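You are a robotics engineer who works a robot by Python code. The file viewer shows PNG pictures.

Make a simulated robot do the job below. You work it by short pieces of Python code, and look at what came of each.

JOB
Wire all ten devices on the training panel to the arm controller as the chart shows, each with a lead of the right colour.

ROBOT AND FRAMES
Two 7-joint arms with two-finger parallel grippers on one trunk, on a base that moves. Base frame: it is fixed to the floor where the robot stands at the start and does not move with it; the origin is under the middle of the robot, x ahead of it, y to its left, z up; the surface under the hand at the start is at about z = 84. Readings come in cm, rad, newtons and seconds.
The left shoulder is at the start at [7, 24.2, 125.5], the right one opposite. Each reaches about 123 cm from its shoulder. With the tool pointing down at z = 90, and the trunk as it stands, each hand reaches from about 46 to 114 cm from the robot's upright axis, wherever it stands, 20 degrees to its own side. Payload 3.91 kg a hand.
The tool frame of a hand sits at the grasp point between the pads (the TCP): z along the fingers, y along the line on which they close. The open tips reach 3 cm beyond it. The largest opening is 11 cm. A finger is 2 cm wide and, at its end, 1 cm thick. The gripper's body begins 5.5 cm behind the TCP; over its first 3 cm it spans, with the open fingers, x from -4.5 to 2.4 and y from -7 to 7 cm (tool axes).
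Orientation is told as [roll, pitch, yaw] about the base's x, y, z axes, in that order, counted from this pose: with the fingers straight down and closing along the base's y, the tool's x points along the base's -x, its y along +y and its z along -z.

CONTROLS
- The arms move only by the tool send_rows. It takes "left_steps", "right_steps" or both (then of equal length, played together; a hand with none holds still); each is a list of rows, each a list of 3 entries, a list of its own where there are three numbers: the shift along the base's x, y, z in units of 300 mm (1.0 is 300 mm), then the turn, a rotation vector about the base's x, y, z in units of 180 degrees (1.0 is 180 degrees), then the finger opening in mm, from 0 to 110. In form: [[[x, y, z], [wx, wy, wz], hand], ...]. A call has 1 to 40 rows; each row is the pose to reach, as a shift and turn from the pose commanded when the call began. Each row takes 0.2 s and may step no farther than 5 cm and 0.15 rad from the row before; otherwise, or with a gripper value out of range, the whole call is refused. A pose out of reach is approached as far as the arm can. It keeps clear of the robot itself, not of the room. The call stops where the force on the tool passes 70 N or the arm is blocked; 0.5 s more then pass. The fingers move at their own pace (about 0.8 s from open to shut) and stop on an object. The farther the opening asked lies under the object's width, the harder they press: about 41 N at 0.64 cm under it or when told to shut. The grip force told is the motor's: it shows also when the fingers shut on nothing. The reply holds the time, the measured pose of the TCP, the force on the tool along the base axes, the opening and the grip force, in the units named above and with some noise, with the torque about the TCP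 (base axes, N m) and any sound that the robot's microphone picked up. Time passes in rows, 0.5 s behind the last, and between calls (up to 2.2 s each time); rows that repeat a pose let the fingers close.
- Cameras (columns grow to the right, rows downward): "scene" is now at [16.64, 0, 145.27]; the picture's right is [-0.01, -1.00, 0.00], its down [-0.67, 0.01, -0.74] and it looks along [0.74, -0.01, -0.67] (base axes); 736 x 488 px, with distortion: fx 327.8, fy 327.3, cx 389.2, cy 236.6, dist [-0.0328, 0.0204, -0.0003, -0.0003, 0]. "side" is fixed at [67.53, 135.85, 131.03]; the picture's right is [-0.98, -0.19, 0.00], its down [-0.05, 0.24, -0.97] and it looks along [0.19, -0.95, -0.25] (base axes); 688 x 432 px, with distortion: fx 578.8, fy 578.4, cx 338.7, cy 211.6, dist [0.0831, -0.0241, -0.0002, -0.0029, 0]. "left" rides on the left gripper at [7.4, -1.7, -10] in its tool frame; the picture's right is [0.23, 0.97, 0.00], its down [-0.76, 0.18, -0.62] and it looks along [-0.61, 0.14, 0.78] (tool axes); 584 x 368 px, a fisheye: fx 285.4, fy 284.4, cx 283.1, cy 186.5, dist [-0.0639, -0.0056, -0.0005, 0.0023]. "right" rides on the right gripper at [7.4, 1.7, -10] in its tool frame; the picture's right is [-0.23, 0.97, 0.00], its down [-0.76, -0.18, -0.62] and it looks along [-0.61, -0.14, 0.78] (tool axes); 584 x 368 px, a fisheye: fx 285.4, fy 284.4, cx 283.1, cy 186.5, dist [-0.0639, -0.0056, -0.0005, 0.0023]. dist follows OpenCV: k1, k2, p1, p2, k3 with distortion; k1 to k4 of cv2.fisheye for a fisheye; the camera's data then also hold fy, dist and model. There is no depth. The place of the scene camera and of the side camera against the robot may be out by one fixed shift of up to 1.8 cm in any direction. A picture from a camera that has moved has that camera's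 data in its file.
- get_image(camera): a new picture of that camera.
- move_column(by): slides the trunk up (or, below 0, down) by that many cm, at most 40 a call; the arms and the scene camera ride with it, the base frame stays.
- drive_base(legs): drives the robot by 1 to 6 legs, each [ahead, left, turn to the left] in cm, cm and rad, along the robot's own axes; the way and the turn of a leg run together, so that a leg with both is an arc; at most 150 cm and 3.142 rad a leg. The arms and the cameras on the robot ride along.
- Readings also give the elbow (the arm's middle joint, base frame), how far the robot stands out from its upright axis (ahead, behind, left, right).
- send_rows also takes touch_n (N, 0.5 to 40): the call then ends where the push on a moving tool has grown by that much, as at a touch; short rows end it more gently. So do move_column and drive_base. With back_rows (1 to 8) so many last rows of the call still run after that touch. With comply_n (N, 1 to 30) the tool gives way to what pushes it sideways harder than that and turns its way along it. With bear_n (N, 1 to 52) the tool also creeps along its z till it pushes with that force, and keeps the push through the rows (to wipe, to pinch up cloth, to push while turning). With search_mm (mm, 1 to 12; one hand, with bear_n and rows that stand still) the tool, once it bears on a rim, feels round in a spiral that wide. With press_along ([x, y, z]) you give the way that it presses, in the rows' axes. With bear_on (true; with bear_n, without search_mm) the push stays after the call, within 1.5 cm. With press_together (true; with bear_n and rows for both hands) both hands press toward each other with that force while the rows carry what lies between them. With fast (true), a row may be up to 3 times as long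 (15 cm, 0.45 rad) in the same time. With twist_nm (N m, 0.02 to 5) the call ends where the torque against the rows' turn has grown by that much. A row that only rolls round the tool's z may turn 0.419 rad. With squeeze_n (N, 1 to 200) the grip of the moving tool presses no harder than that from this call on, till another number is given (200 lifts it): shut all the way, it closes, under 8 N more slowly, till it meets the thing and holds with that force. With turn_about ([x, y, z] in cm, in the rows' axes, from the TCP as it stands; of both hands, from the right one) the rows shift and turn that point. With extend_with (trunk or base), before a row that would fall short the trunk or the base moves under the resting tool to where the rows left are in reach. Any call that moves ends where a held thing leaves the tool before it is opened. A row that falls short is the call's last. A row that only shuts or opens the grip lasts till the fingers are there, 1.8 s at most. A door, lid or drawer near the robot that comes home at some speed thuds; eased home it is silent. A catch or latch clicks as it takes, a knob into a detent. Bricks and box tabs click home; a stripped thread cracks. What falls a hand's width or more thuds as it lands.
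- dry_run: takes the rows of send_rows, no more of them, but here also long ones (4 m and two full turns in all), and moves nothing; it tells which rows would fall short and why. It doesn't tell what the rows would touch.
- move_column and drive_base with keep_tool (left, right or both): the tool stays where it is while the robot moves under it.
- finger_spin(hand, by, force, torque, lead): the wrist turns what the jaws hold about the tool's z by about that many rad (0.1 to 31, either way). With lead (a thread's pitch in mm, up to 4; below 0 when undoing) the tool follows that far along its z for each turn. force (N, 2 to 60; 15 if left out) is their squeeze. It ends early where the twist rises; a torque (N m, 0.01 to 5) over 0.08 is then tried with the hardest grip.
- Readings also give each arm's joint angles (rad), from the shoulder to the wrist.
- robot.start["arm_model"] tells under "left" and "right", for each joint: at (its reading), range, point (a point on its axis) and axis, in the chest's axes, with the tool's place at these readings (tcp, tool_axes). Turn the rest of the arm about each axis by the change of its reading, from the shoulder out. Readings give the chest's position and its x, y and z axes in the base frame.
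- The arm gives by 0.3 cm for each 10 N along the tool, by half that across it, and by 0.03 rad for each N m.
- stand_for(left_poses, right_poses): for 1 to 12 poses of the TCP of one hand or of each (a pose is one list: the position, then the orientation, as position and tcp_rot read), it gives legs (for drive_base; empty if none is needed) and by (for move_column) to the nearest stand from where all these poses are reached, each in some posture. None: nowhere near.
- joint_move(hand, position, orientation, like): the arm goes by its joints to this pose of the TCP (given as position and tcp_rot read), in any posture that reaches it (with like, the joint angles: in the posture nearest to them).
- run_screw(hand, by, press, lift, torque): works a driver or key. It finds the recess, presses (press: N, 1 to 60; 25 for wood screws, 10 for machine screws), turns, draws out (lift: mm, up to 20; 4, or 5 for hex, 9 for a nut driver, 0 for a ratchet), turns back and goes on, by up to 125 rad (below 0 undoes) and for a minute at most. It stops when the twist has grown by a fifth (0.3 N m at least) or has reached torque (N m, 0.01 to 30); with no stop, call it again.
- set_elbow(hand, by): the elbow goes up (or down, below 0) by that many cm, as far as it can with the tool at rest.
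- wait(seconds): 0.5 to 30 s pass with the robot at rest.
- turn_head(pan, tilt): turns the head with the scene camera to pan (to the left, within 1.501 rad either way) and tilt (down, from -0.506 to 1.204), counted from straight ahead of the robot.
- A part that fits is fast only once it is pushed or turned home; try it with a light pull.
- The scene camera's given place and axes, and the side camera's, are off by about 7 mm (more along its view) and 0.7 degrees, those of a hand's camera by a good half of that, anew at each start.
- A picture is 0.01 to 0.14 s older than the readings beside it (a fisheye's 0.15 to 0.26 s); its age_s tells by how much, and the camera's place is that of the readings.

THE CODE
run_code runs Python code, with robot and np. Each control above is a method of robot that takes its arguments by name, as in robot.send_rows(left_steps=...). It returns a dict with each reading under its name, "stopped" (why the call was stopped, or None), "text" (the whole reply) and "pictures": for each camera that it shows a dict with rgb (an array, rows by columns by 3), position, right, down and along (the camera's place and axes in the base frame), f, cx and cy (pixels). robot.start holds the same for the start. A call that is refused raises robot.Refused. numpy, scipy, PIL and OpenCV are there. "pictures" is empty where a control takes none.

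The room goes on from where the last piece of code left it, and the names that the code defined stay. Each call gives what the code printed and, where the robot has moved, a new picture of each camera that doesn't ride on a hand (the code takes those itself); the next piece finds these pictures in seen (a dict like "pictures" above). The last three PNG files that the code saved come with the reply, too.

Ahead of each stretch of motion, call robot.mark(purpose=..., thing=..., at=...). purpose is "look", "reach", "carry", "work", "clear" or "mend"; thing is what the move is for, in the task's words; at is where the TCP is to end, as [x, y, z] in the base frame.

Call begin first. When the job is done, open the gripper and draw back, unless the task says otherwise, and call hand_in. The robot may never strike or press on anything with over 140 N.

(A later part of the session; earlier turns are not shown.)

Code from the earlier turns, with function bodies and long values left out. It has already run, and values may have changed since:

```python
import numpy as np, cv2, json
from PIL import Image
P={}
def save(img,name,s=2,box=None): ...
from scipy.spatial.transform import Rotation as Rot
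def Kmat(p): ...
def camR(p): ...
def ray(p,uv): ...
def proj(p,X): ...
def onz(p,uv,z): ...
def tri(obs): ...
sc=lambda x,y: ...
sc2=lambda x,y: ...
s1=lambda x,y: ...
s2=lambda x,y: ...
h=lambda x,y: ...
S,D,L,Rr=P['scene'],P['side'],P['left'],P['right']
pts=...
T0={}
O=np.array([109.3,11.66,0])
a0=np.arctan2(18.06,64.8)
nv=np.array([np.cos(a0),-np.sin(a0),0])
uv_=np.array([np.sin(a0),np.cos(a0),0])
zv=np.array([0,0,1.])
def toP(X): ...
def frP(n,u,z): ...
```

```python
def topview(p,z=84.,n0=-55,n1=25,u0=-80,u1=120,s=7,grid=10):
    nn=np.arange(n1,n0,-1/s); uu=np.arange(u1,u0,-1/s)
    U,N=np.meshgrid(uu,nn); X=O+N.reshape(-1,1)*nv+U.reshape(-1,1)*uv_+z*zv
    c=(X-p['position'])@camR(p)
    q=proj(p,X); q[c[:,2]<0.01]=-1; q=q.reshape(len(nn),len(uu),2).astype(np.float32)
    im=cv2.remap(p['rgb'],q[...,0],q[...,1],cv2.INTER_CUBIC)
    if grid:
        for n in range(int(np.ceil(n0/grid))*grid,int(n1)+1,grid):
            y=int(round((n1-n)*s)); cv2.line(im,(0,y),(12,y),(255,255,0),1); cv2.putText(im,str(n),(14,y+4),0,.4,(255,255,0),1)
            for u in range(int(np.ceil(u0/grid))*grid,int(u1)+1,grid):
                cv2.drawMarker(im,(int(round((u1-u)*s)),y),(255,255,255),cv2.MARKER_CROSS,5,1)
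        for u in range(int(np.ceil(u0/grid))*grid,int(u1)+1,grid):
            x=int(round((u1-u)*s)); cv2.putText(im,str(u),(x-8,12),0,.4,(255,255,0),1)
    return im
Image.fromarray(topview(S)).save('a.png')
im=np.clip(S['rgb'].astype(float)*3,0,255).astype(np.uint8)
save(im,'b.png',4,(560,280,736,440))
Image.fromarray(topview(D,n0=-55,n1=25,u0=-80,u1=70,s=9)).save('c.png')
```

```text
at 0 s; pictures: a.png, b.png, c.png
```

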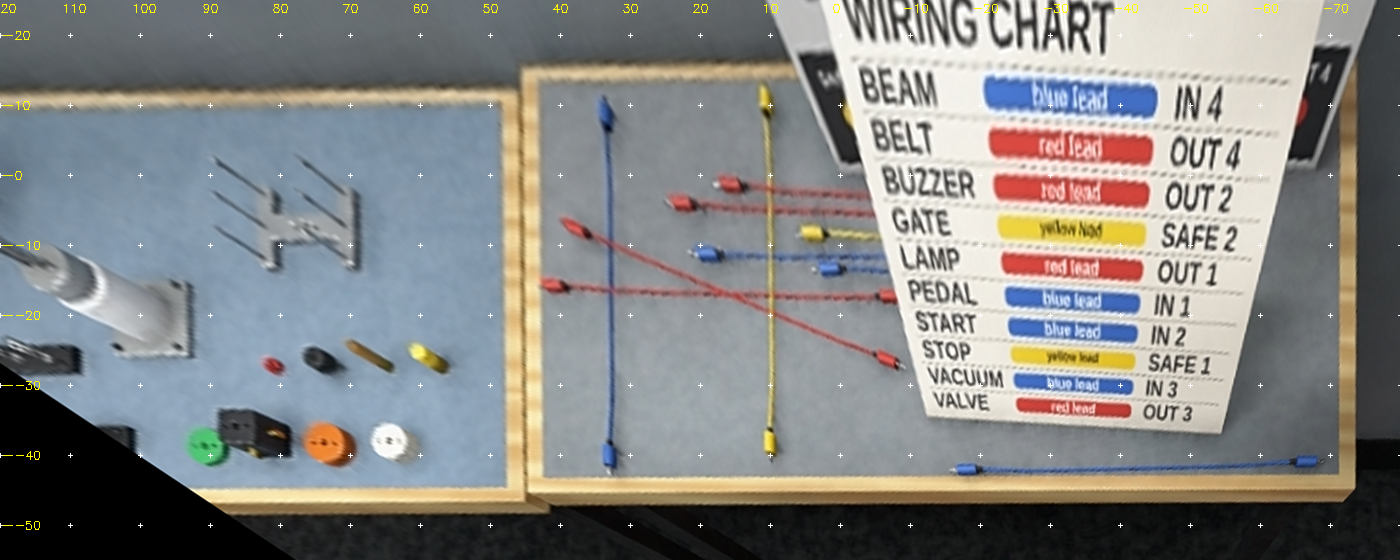

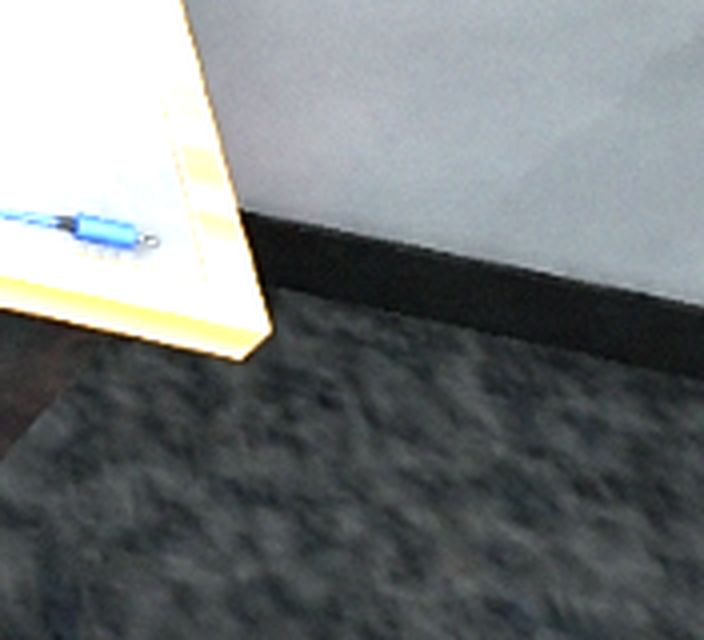

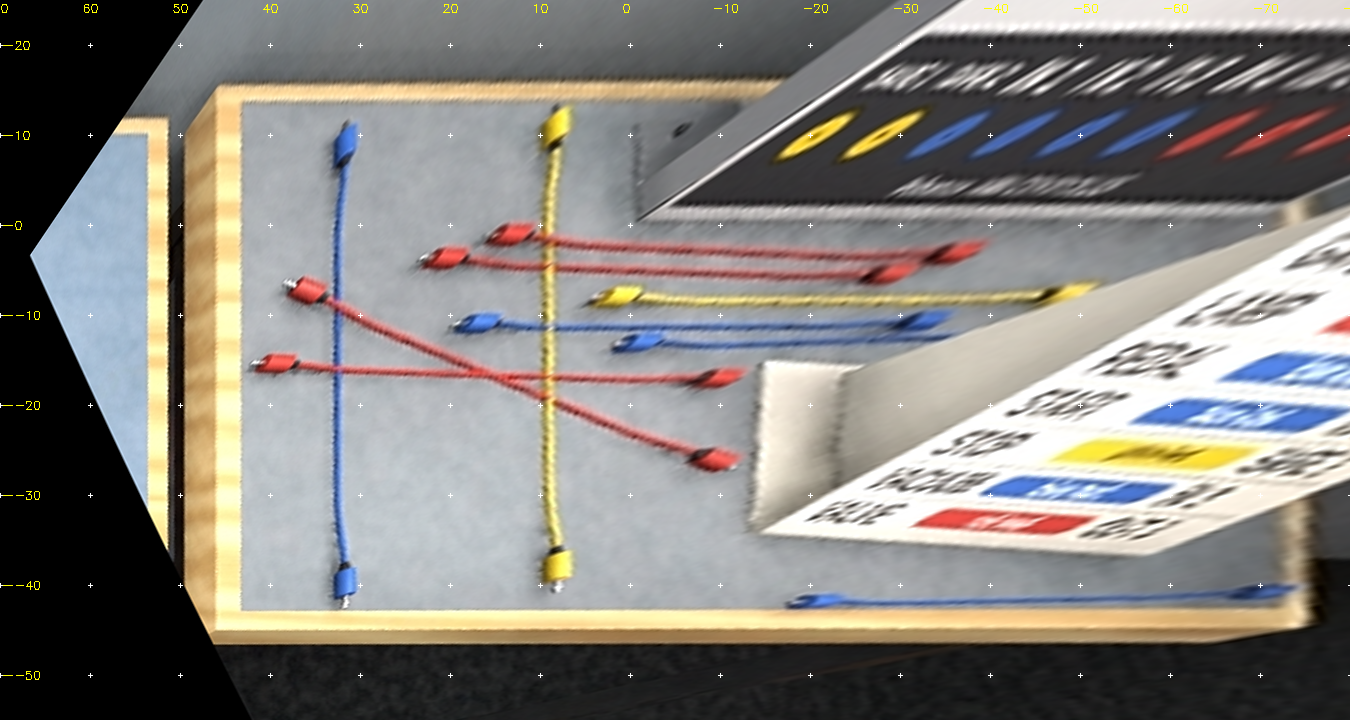

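```python
for uv in [(630,351.5),(735,374.5)]:
    print(toP(onz(S,uv,0.)))
print(toP(tri([(S,(251,152)),(D,(31,357))])[0]),tri([(S,(251,152)),(D,(31,357))])[1])
print(toP(tri([(S,sc(322,207)),(D,(47,338))])[0]))
print(toP(tri([(S,sc(1432,848)),(D,s1(1442,543))])[0]))
print(toP([0,0,0]))
st=robot.start
for k in st:
    if k not in('pictures','arm_model','text'): print(k,st[k])
help(robot)
```

```text
[  18.52 -127.67    0.  ]
[  18.7  -170.15    0.  ]
[15.38 48.95 81.72] [array([-0. ,  0.2]), array([-0.3, -0.5])]
[15.42 45.63 83.68]
[-45.02 -73.22  84.52]
[-102.16  -40.58    0.  ]
stopped None
t 0.0
left_position [68.88, 27.01, 130.5]
left_tcp_rot [0.001, -0.001, 0.0]
left_ft_force [-0.1, -0.7, -0.4]
left_moment [-0.01, 0.03, -0.01]
left_finger_gap 11.0
left_gripper_force 0.2
left_joint angles [1.89, 0.953, -1.485, 1.929, -1.276, 1.82, -2.119]
left_elbow [39.64, 66.16, 136.2]
right_position [62.37, -14.93, 127.31]
right_tcp_rot [0.001, 0.003, 0.0]
right_ft_force [-0.4, -0.2, 0.5]
right_moment [0.02, 0.02, -0.01]
right_finger_gap 11.02
right_gripper_force 0.1
right_joint angles [1.885, 0.822, -1.496, 2.086, -1.239, 1.724, -1.845]
right_elbow [44.83, -61.19, 137.97]
trunk travel left (down, up) [-70.0, 24.0]
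robot x, y, heading [0.07, -0.5, 0.0]
stands out [75.0, 27.0, 74.8, 69.4]
chest position [1.19, 0.09, 125.43]
chest axes [[1.0, 0.0, -0.0091], [0.0, 1.0, -0.0007], [0.0091, 0.0007, 1.0]]
head pan, tilt [-0.009, 0.731]
Help on Robot in module __main__ object:

class Robot(builtins.object)
 |  Methods defined here:
 |
 |  __getattr__(self, name)
 |
 |  __init__(self)
 |      Initialize self.  See help(type(self)) for accurate signature.
 |
 |  ----------------------------------------------------------------------
 |  Data descriptors defined here:
 |
 |  __dict__
 |      dictionary for instance variables
 |
 |  __weakref__
 |      list of weak references to the object
 |
 |  ----------------------------------------------------------------------
 |  Data and other attributes defined here:
 |
 |  Refused = <class '__main__.Refused'>
at 0 s; pictures: none, as the robot has not moved
```

```python
robot.mark(purpose='look',thing='a free place for the wiring chart',at=[68.9,27.0,130.5])
r=robot.turn_head(pan=0.85,tilt=0.55)
print(r['text'])
S2=robot.get_image(camera='scene')['pictures']['scene']
Image.fromarray(topview(S2,z=82,u0=20,u1=190,s=8)).save('a.png')
save(S2['rgb'],'b.png',2)
```

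```text
t: 1.6
left_position: [68.87, 26.99, 130.48]
left_tcp_rot: [0.0, 0.001, 0.0]
left_ft_force: [0.5, -0.5, -0.4]
left_moment: [-0.01, 0.04, 0.02]
left_finger_gap: 11.0
left_gripper_force: 0.1
left_joint angles: [1.888, 0.953, -1.485, 1.929, -1.276, 1.82, -2.119]
left_elbow: [39.64, 66.16, 136.2]
right_position: [62.41, -14.95, 127.27]
right_tcp_rot: [0.001, 0.003, 0.0]
right_ft_force: [-0.1, 0.0, 1.2]
right_moment: [0.04, 0.0, 0.0]
right_finger_gap: 11.02
right_gripper_force: 0.0
right_joint angles: [1.885, 0.822, -1.497, 2.086, -1.239, 1.724, -1.845]
right_elbow: [44.83, -61.19, 137.97]
trunk travel left (down, up): [-70.0, 24.0]
robot x, y, heading: [0.07, -0.5, 0.0]
stands out: [75.0, 27.0, 74.8, 69.4]
chest position: [1.19, 0.09, 125.43]
chest axes: [[1.0, 0.0, -0.0091], [0.0, 1.0, -0.0007], [0.0091, 0.0007, 1.0]]
head pan, tilt: [0.85, 0.55]
at 2 s; pictures: scene, side, a.png, b.png
```

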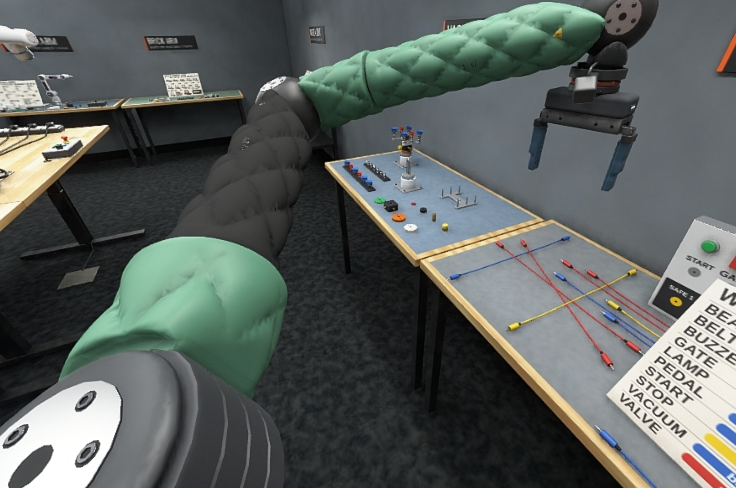

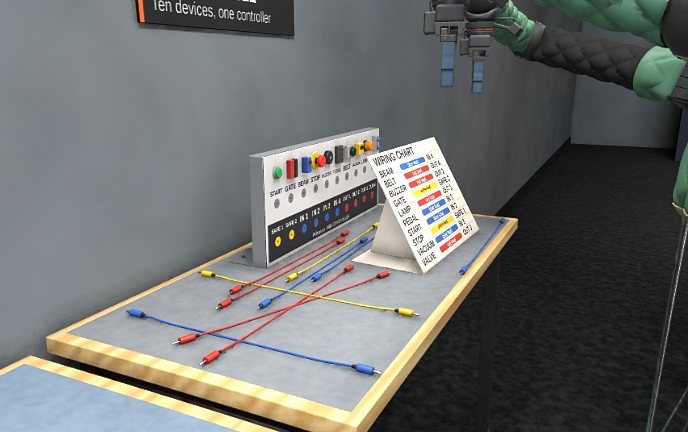

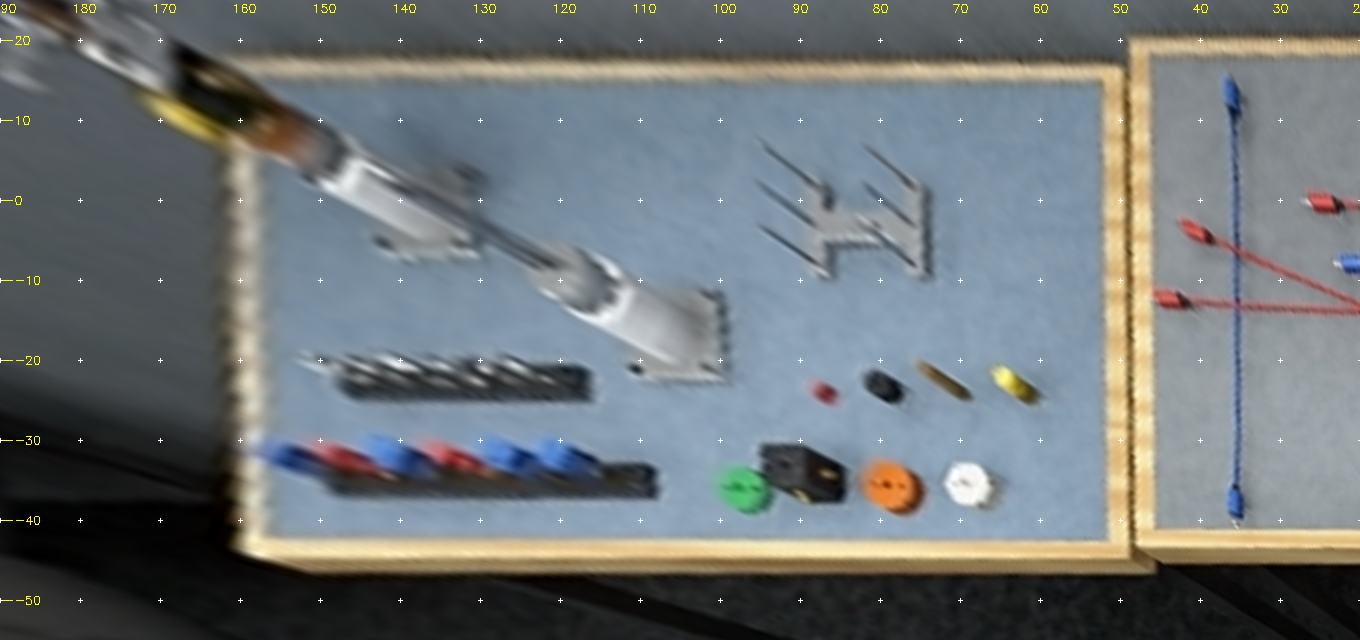

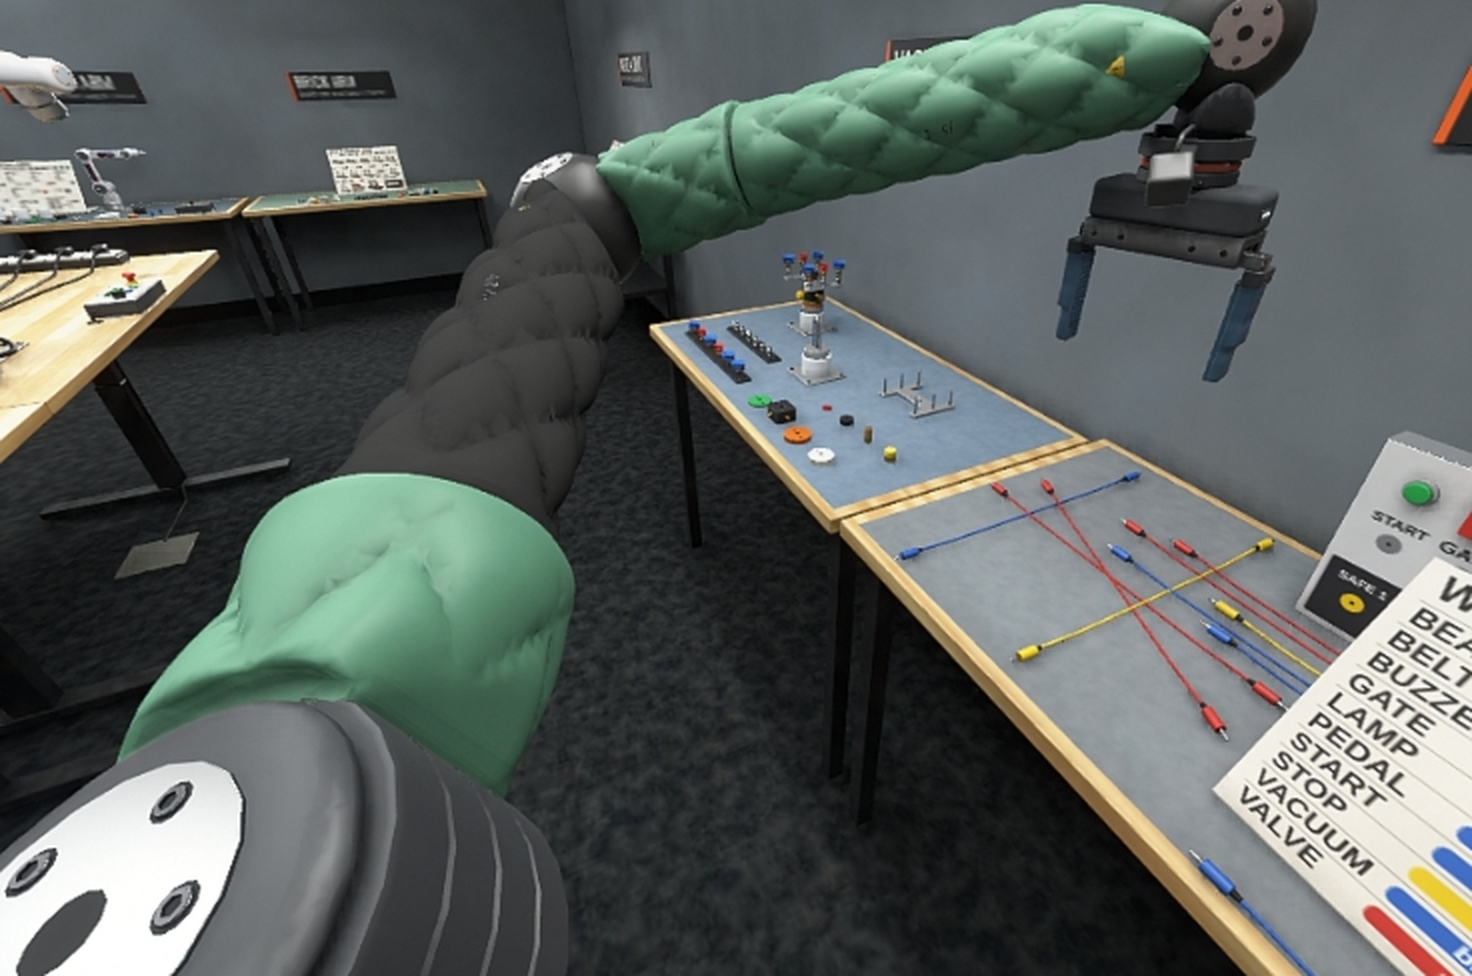

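```python
for uv in [(108,126),(0,218)]:
    for z in (75,85,95): print(uv,z,onz(S2,uv,z),toP(onz(S2,uv,z)))
r=robot.turn_head(pan=1.5,tilt=0.55)
S3=robot.get_image(camera='scene')['pictures']['scene']
save(S3['rgb'],'b.png',2)
print(S3['position'])
```

```text
(108, 126) 75 [ 21.73 428.47  75.  ] [-196.26  378.     75.  ]
(108, 126) 85 [ 20.62 370.35  85.  ] [-181.72  321.71   85.  ]
(108, 126) 95 [ 19.51 312.22  95.  ] [-167.18  265.42   95.  ]
(0, 218) 75 [-34.99 230.36  75.  ] [-197.71  171.93   75.  ]
(0, 218) 85 [-28.25 199.65  85.  ] [-182.97  144.16   85.  ]
(0, 218) 95 [-21.5  168.95  95.  ] [-168.23  116.4    95.  ]
[  7.16  11.28 147.31]
at 3 s; pictures: scene, side, b.png
```

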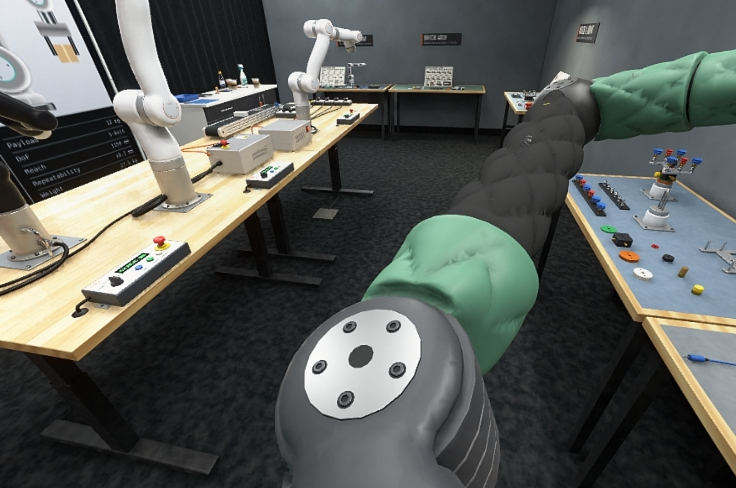

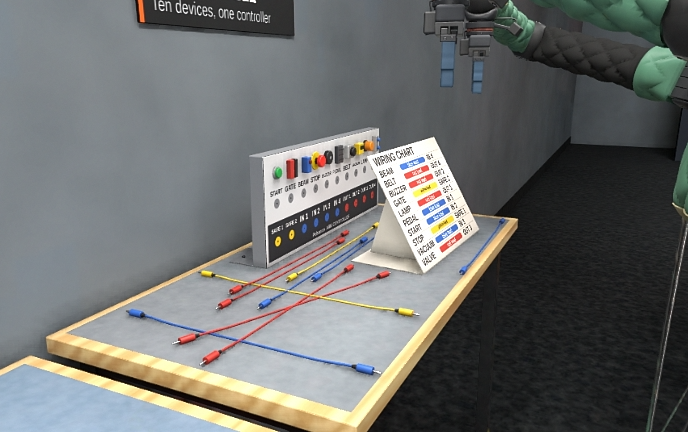

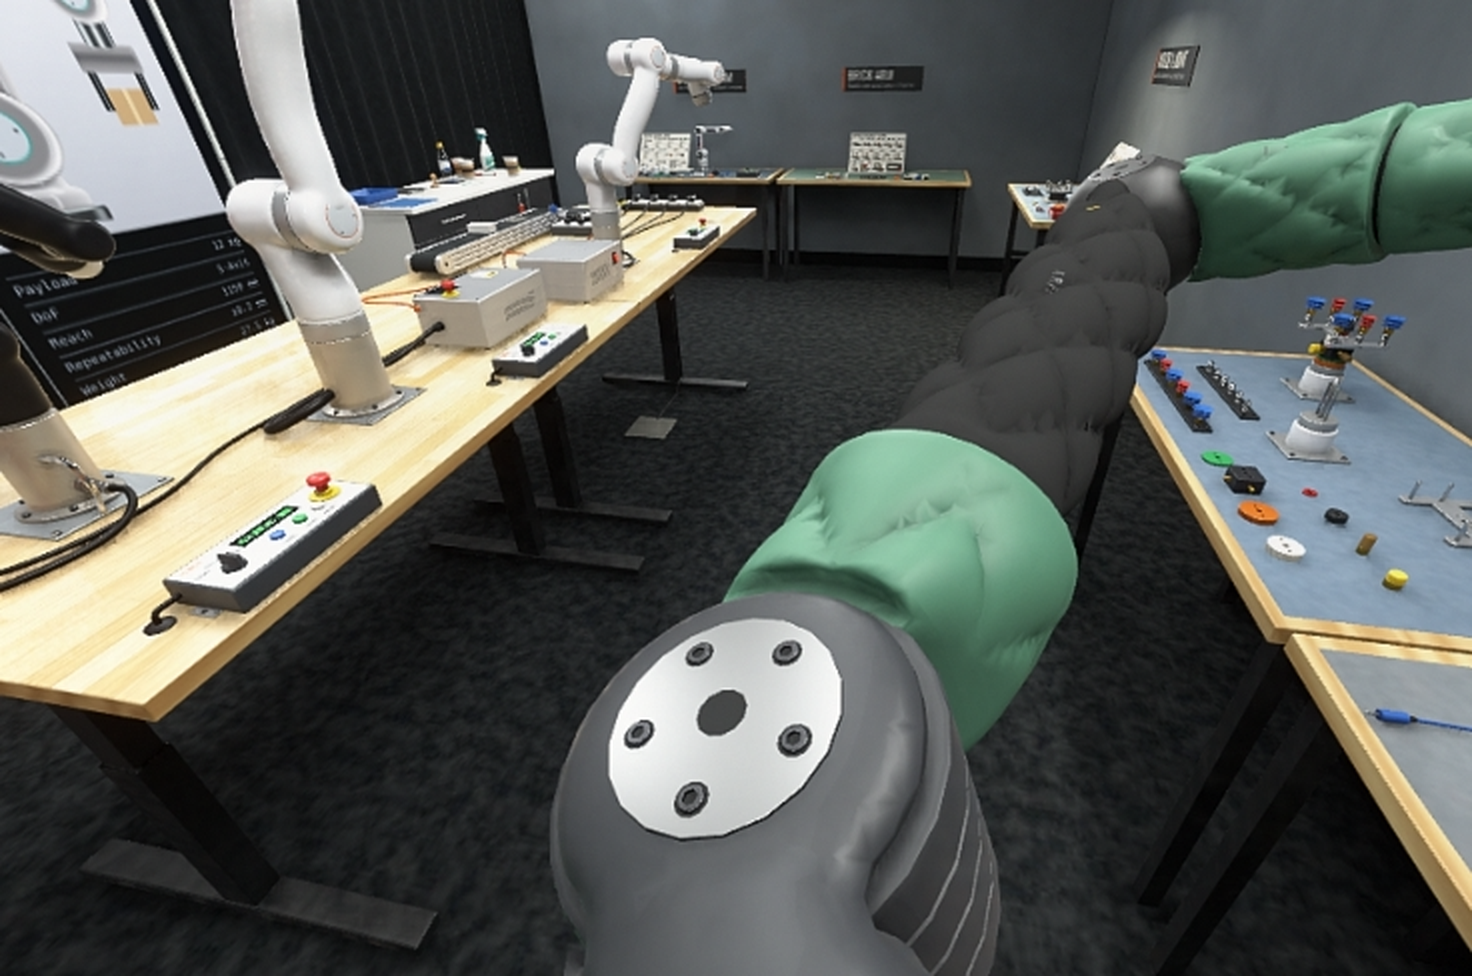

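```python
def onplane(p,uv,X0,N):
    d=ray(p,uv); return p['position']+d*((X0-p['position'])@N)/(d@N)
cu=T0['chartTL']-T0['chartTR']+T0['chartBL']-T0['chartBR']; cu[2]=0; cu/=np.linalg.norm(cu); cn=np.cross(cu,zv)
c0=T0['chartBL'].copy(); c0[2]=0
toC=lambda X: np.array([(X-c0)@cn,(X-c0)@cu,X[2]])
for k in ['chartTL','chartTR','chartBL','chartBR']: print(k,toC(T0[k]))
G=onz(D,s1(706,705),84.7); print('gusset foot',toC(G))
print('base corner',toC(onz(D,s1(608,752),84.6)))
for uv in [s1(706,705),s1(750,575),s1(790,460),s1(935,745)]: print(toC(onplane(D,uv,G,cu)))
Dm=np.mean([robot.get_image(camera='side')['pictures']['side']['rgb'].astype(float) for i in range(8)],0)
im=np.clip((Dm-90)*1.6,0,255).astype(np.uint8)
save(im,'a.png',9,(340,130,490,285))
```

```text
chartTL [ 15.1    0.3  110.48]
chartTR [ 15.09 -41.38 110.65]
chartBL [ 0.    0.   84.84]
chartBR [  0.01 -41.85  84.81]
gusset foot [18.26 -8.42 84.7 ]
base corner [19.18  0.34 84.6 ]
[18.26 -8.42 84.7 ]
[15.88 -8.42 91.98]
[13.79 -8.42 98.19]
[ 5.6  -8.42 84.72]
at 3 s; pictures: a.png
```

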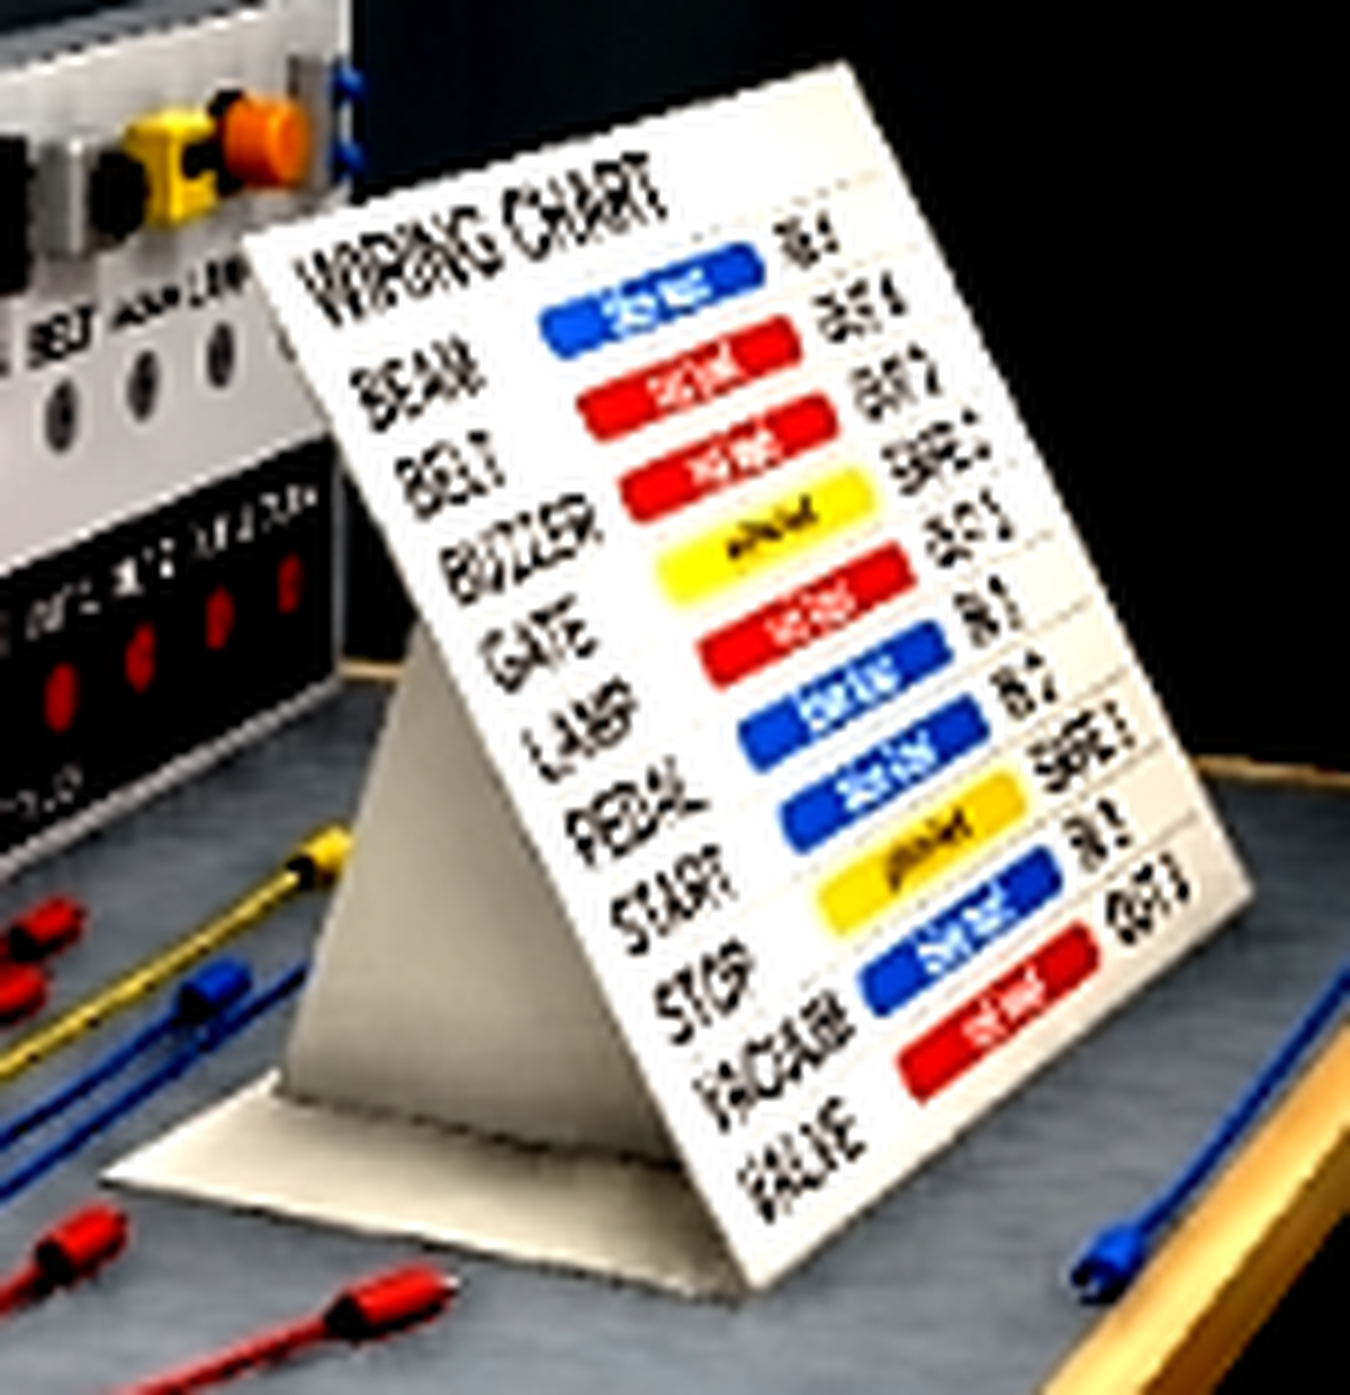

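```python
R0=np.diag([-1.,1,-1])
def rpy2R(r): return Rot.from_euler('xyz',r).as_matrix()@R0
def R2rpy(R): return Rot.from_matrix(R@R0).as_euler('xyz')
def rv(v): return Rot.from_rotvec(v).as_matrix()
def lg(R): return Rot.from_matrix(R).as_rotvec()
AM=robot.start['arm_model']
LAST={}
def upd(r):
    LAST.update({k:v for k,v in r.items() if k not in('pictures',)}); return r
upd(r)
def pose(hand,r=None):
    r=r or LAST
    return np.array(r[hand+'_position'],float),rpy2R(r[hand+'_tcp_rot'])
def chest(r=None):
    r=r or LAST
    return np.array(r['chest position'],float),np.array(r['chest axes'],float).T
def fk(hand,q,ch):
    m=AM[hand]; R=np.eye(3); t=np.zeros(3); pts=[];axs=[]
    for i in range(7):
        a=np.array(m['axis'][i]);a/=np.linalg.norm(a);p=np.array(m['point'][i])
        pts.append(R@p+t);axs.append(R@a)
        Ri=rv(a*(q[i]-m['at'][i])); t=R@(p-Ri@p)+t; R=R@Ri
    c,C=ch
    return C@(R@np.array(m['tcp'])+t)+c, C@R@np.array(m['tool_axes']).T, np.array(pts)@C.T+c, np.array(axs)@C.T
for hd in('left','right'):
    p,R,pts_,_=fk(hd,LAST[hd+'_joint angles'],chest()); print(p,pose(hd)[0],lg(R@pose(hd)[1].T),pts_[3],LAST[hd+'_elbow'])
def ik(hand,p,R,q0,ch,n=60,null=None):
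    q=np.array(q0,float); lim=np.array(AM[hand]['range'])
    for i in range(n):
        pp,RR,pts,axs=fk(hand,q,ch)
        e=np.r_[(p-pp)/30,lg(R@RR.T)]
        if np.linalg.norm(e)<1e-4 and null is None: break
        J=np.r_[np.cross(axs,pp-pts).T/30,axs.T]
        Ji=J.T@np.linalg.inv(J@J.T+1e-3*np.eye(6)); dq=Ji@e
        if null is not None: dq+=(np.eye(7)-Ji@J)@(null-q)*0.2
        dq*=min(1,0.3/max(1e-9,abs(dq).max())); q=np.clip(q+dq,lim[:,0],lim[:,1])
    return q,np.linalg.norm(e)
TH=np.radians(50)
def Rplug(d,th=TH,flip=True):
    d=np.array(d,float); d[2]=0; d/=np.linalg.norm(d)
    z=np.sin(th)*d-np.cos(th)*zv; x=np.cos(th)*d+np.sin(th)*zv
    if not flip: x=-x
    return np.array([x,np.cross(z,x),z]).T
def dirP(deg): a=np.radians(deg); return np.cos(a)*nv+np.sin(a)*uv_
def chest_at(n,u,z,hd):
    C=rv([0,0,hd]); return frP(n,u,z)+C@np.array([1.1,0,0]),C
ch=chest_at(-80,-42,140.4,-a0)
q0=np.array(LAST['left_joint angles']); qh=q0.copy(); qh[6]=0
for nm,(n,u,z,a) in {'OUT4':(-3,-62.7,91,0),'VALVE':(-3,-62.7,101,0),'SAFE1':(-3,-5,91,0),'blueA_f':(6,33,86,0),'redA_l':(-16,39,86,90),'redA_r':(-18,-6,86,-90),'blueD_l':(-42,-19,86,90),'blueD_r':(-42,-65,86,-90),'yelA_n':(-38,10,86,-180),'mid135':(-28,-15,86,135),'mid-225':(-28,-15,86,-225)}.items():
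    R=Rplug(dirP(a)); qq=qh.copy(); qq[6]=np.clip(1+np.radians(a),-2.8,2.8)
    q,e=ik('left',frP(n,u,z),R,qq,ch,null=qq)
    print(nm,q,round(e,3),toP(fk('left',q,ch)[2][3]))
d=robot.dry_run(left_steps=[[[0.3,0,-0.5],[0,0,0.5],30]]); print(d)
```

```text
[ 67.79  27.05 131.06] [ 68.87  27.   130.48] [-0.   -0.01  0.  ] [ 39.58  66.21 136.51] [39.64, 66.16, 136.2]
[ 61.3  -14.96 127.88] [ 62.41 -14.95 127.27] [-0.   -0.01  0.  ] [ 44.56 -61.33 137.98] [44.83, -61.19, 137.97]
OUT4 [ 1.23  0.09 -1.9   1.52 -2.81  1.32  1.84] 0.001 [-22.13 -16.51 121.98]
VALVE [ 1.34  0.12 -1.85  1.64 -2.71  1.4   1.8 ] 0.0 [-20.41 -14.93 127.91]
SAFE1 [ 0.98  1.07 -1.58  1.87 -2.86  0.8   1.47] 0.144 [-48.71  27.88 124.53]
blueA_f [ 1.27  1.08 -2.07  1.11 -1.9  -0.04  0.56] 0.002 [-46.26  28.28 130.8 ]
redA_l [ 1.34  1.19 -2.15  1.46 -2.45  1.27  2.35] 0.0 [-50.83  31.12 133.54]
redA_r [ 0.85  1.17 -1.5   1.7  -0.87  0.78 -1.66] 0.001 [-54.28  30.52 124.78]
blueD_l [ 1.01  0.66 -2.01  2.19 -2.27  2.01  3.  ] 0.373 [-35.86  12.85 115.76]
blueD_r [ 0.52  0.39 -1.46  2.02 -2.51  0.8  -0.08] 0.001 [-46.71  -0.65  96.39]
yelA_n [ 1.2   1.23 -1.99  1.79 -1.4   1.59 -2.61] 0.0 [-53.63  31.97 131.54]
mid135 [ 1.2   0.71 -1.96  1.81 -1.65  1.85  3.  ] 0.588 [-32.97  14.75 124.09]
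mid-225 [ 1.25  0.69 -2.03  1.81 -1.62  1.8  -2.69] 0.0 [-31.87  14.12 125.63]
{'stopped': None, 'text': 'every row is in reach', 'every row is in reach': '', 'pictures': {}}
at 3 s; pictures: scene, side
```

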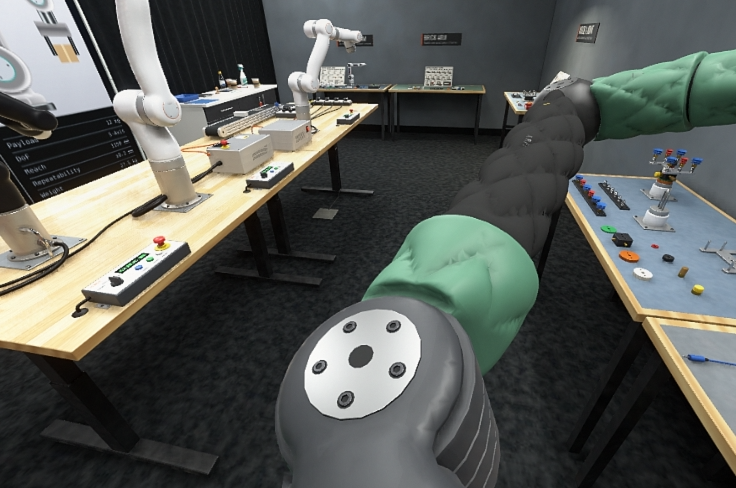

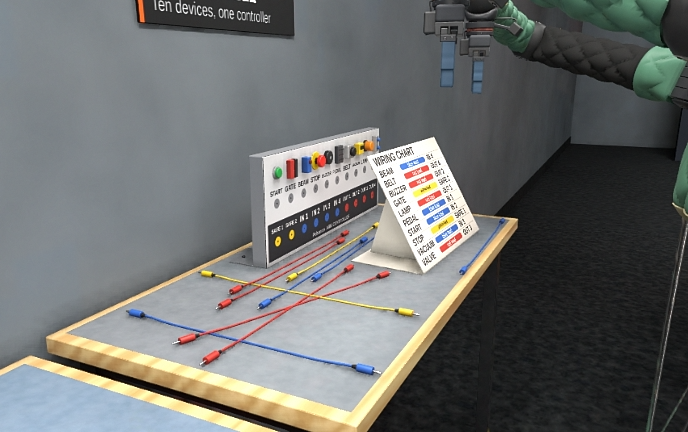

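```python
def orth(M):
    U,_,Vt=np.linalg.svd(M); return U@Vt
GAP={'left':110.,'right':110.}
def path(hand,wps,v=4.0,w=0.125,sm=3,start=None):
    p0,Rs=start or pose(hand); g0=GAP[hand]
    K=10; Ps=[p0];Rl=[Rs];Gs=[g0]
    p,R,g=p0,Rs,g0
    for wp in wps:
        p1=np.array(wp[0],float); R1=R if wp[1] is None else wp[1]; g1=g if wp[2] is None else wp[2]
        vv=wp[3] if len(wp)>3 else v
        dr=lg(R1@R.T); T=max(np.linalg.norm(p1-p)/vv,np.linalg.norm(dr)/w,abs(g1-g)/30,0.1); m=int(np.ceil(T*K))
        for i in range(1,m+1):
            s=i/m; Ps.append(p+(p1-p)*s); Rl.append(rv(dr*s)@R); Gs.append(g+(g1-g)*s)
        p,R,g=p1,R1,g1
    W=max(1,int(sm*K)); n=int(np.ceil((len(Ps)-1+W-1)/K)); out=[]
    Ps=np.array(Ps);Rl=np.array(Rl);Gs=np.array(Gs)
    for j in range(1,n+1):
        idx=np.clip(np.arange(j*K-W+1,j*K+1),0,len(Ps)-1)
        out.append((Ps[idx].mean(0),orth(Rl[idx].mean(0)),float(Gs[idx].mean())))
    return out
def rows_of(tr,p0,Rs):
    return [[((p-p0)/30).tolist(),(lg(R@Rs.T)/np.pi).tolist(),float(np.clip(g,0,110))] for p,R,g in tr]
def brief(r,hand):
    p,R=pose(hand,r)
    print('t',r['t'],'stop:',r['stopped'],'| P',toP(p),'rpy',r[hand+'_tcp_rot'],'F',toP(np.array(r[hand+'_ft_force'])+O),'gap',r[hand+'_finger_gap'],'gf',r[hand+'_gripper_force'],'\n   q',r[hand+'_joint angles'],'elb',toP(r[hand+'_elbow']))
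    known=('t:','left_','right_','trunk travel','robot x','stands out','chest ','head pan')
    for l in r['text'].split('\n'):
        if l.strip() and not l.startswith(known): print('   >>',l)
def dry(hand,tr):
    p0,Rs=pose(hand); k=int(np.ceil(len(tr)/40)); t2=tr[::-1][::k][::-1]
    return robot.dry_run(**{hand+'_steps':rows_of(t2,p0,Rs)})['text']
def run(hand,tr,check=True,**kw):
    if check:
        t=dry(hand,tr)
        if t!='every row is in reach': print('DRY:',t); return None
    p0,Rs=pose(hand)
    for i in range(0,len(tr),40):
        part=tr[i:i+40]
        r=upd(robot.send_rows(**{hand+'_steps':rows_of(part,p0,Rs)},**kw))
        GAP[hand]=part[-1][2]
        if r['stopped']: break
        p0,Rs=part[-1][0],part[-1][1]
    brief(r,hand); return r
def mark(pu,th,at): robot.mark(purpose=pu,thing=th,at=[float(round(x,1)) for x in at])
def pic(c): return robot.get_image(camera=c)['pictures'][c]
grasp_c=(T0['chartTL']+T0['chartTR'])/2
mark('reach','the wiring chart, which blocks the sockets',grasp_c)
r=upd(robot.turn_head(pan=0.1,tilt=0.9))
r=upd(robot.move_column(by=15))
tgt=frP(-83,-42,0)[:2]-np.array(LAST['robot x, y, heading'][:2])
leg=rv([0,0,a0/2])[:2,:2]@tgt
r=upd(robot.drive_base(legs=[[float(leg[0]),float(leg[1]),float(-a0)]]))
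print(r['text'])
S4=pic('scene'); R4=pic('right'); L4=pic('left')
save(S4['rgb'],'a.png',2); save(R4['rgb'],'b.png',2); save(L4['rgb'],'c.png',2)
```

```text
t: 10.6
left_position: [92.01, 1.71, 145.35]
left_tcp_rot: [0.001, 0.003, -0.27]
left_ft_force: [0.0, -0.6, -0.8]
left_moment: [0.01, 0.02, 0.03]
left_finger_gap: 11.0
left_gripper_force: 0.0
left_joint angles: [1.888, 0.955, -1.484, 1.93, -1.274, 1.82, -2.119]
left_elbow: [74.14, 47.5, 151.57]
right_position: [74.55, -37.04, 142.22]
right_tcp_rot: [-0.001, 0.003, -0.271]
right_ft_force: [-0.5, -0.8, 0.3]
right_moment: [-0.01, -0.01, -0.02]
right_finger_gap: 11.02
right_gripper_force: 0.0
right_joint angles: [1.887, 0.824, -1.497, 2.087, -1.237, 1.724, -1.843]
right_elbow: [44.78, -77.12, 153.0]
trunk travel left (down, up): [-85.0, 9.0]
robot x, y, heading: [18.28, -6.54, -0.267]
stands out: [75.2, 27.0, 74.8, 69.4]
chest position: [19.65, -6.25, 140.51]
chest axes: [[0.9638, -0.2663, -0.0097], [0.2663, 0.9639, -0.0006], [0.0095, -0.0021, 1.0]]
head pan, tilt: [0.099, 0.899]
at 11 s; pictures: scene, side, a.png, b.png, c.png
```

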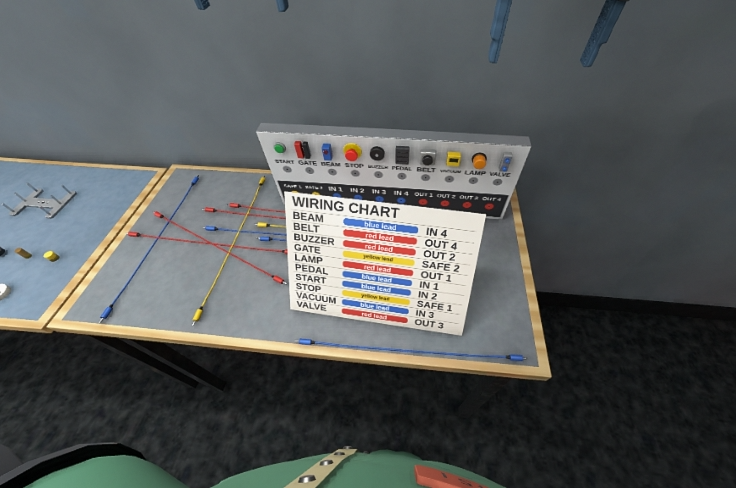

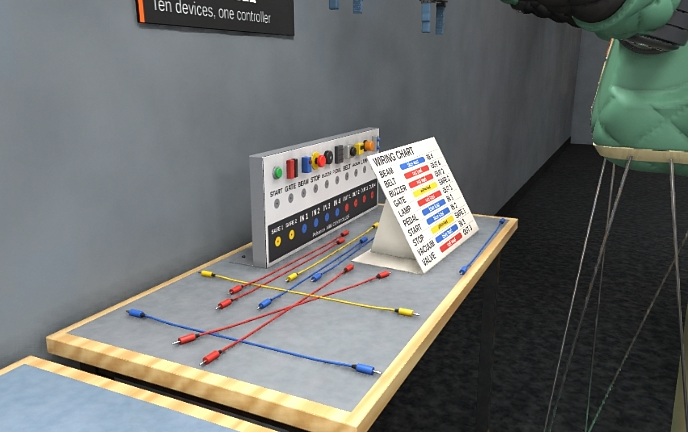

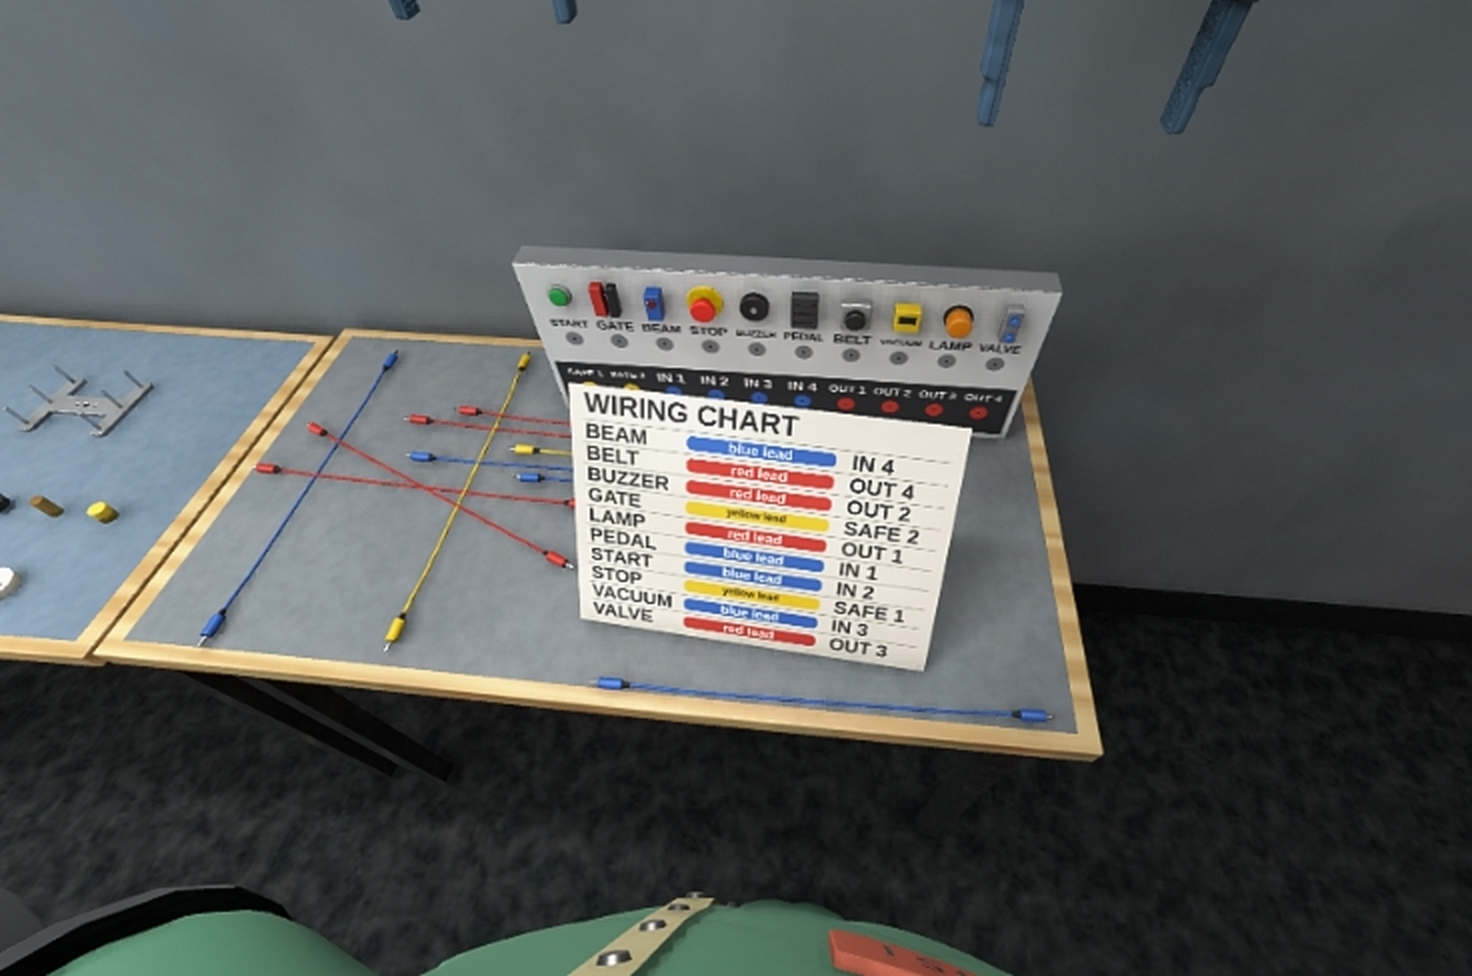

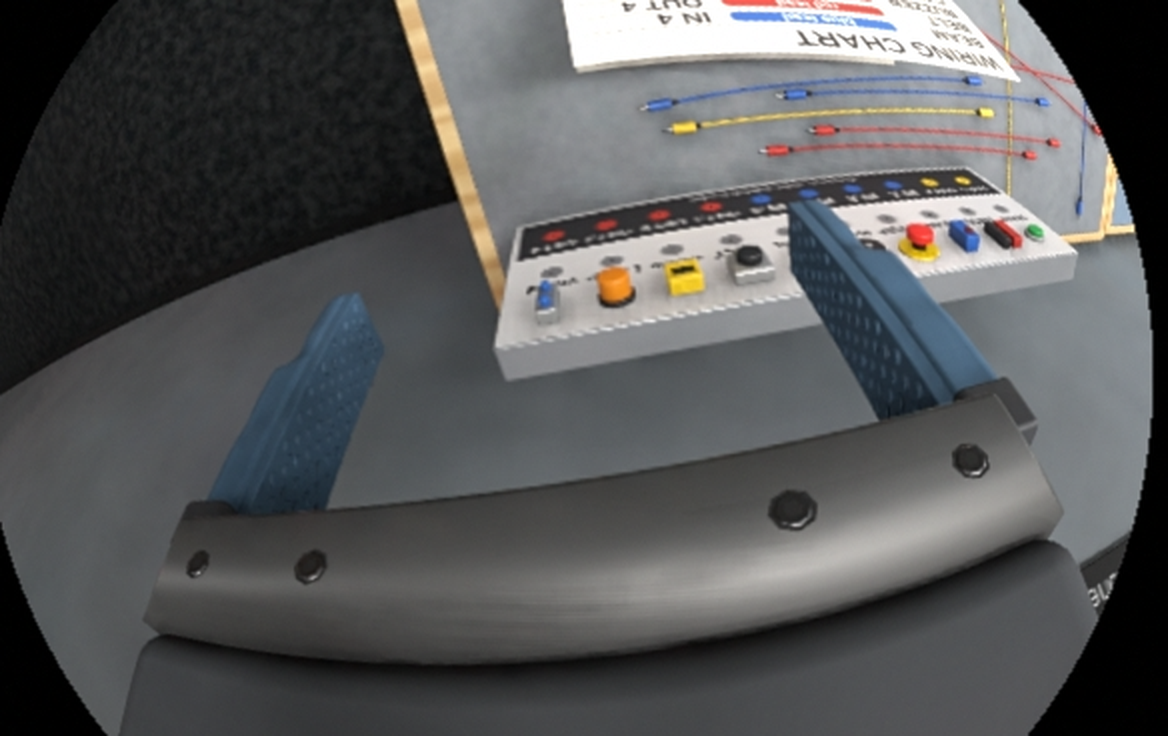

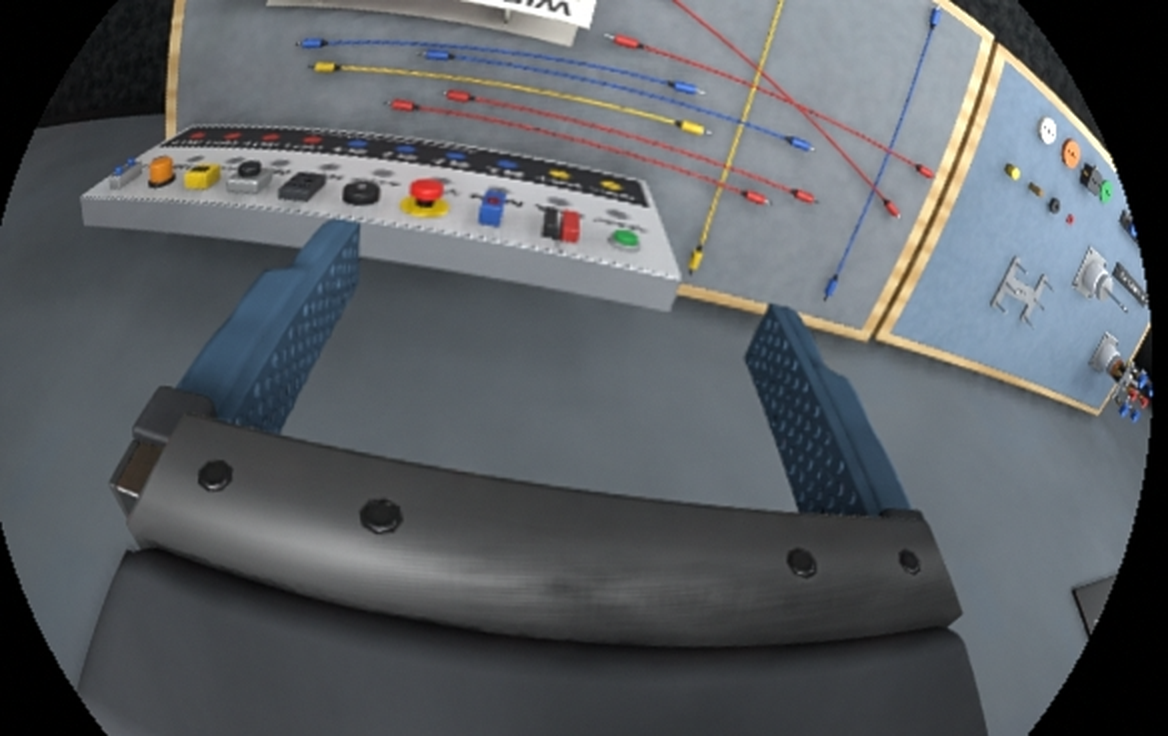

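```python
R4p=R4
print(toP(tri([(S,sc(655,195)),(D,s1(686,230)),(S4,h(568,383)),(R4,h(1019,80))])[0]),toP(tri([(S,sc(1237,286)),(D,s1(1018,134)),(S4,h(971,429)),(R4,h(574,66))])[0]))
sl=(T0['chartTL']+T0['chartTR']-T0['chartBL']-T0['chartBR'])/2; sl-=cu*(sl@cu); sl/=np.linalg.norm(sl)
Rch=np.array([cu,np.cross(-sl,cu),-sl]).T
pre=grasp_c+sl*7
mark('reach','the wiring chart, which blocks the sockets',grasp_c-sl*1.5)
tr=path('right',[(pre+sl*4,Rch,45),(pre,Rch,45)])
print(len(tr))
r=run('right',tr)
R5=pic('right'); D5=pic('side')
save(R5['rgb'],'a.png',2)
```

```text
[-20.18 -13.29 110.56] [-22.65 -55.01 110.64]
18
t 15.4 stop: None | P [-17.9  -34.55 116.66] rpy [-0.533, -0.003, -1.906] F [-0.5  -0.45  0.  ] gap 4.5 gf 0.1 
   q [1.677, 0.374, -1.827, 1.731, -0.986, 1.454, -0.258] elb [-24.31 -81.86 145.27]
   >> right joints allow a turn about the tool's z of: [3.84, -2.793]
at 15 s; pictures: scene, side, a.png
```

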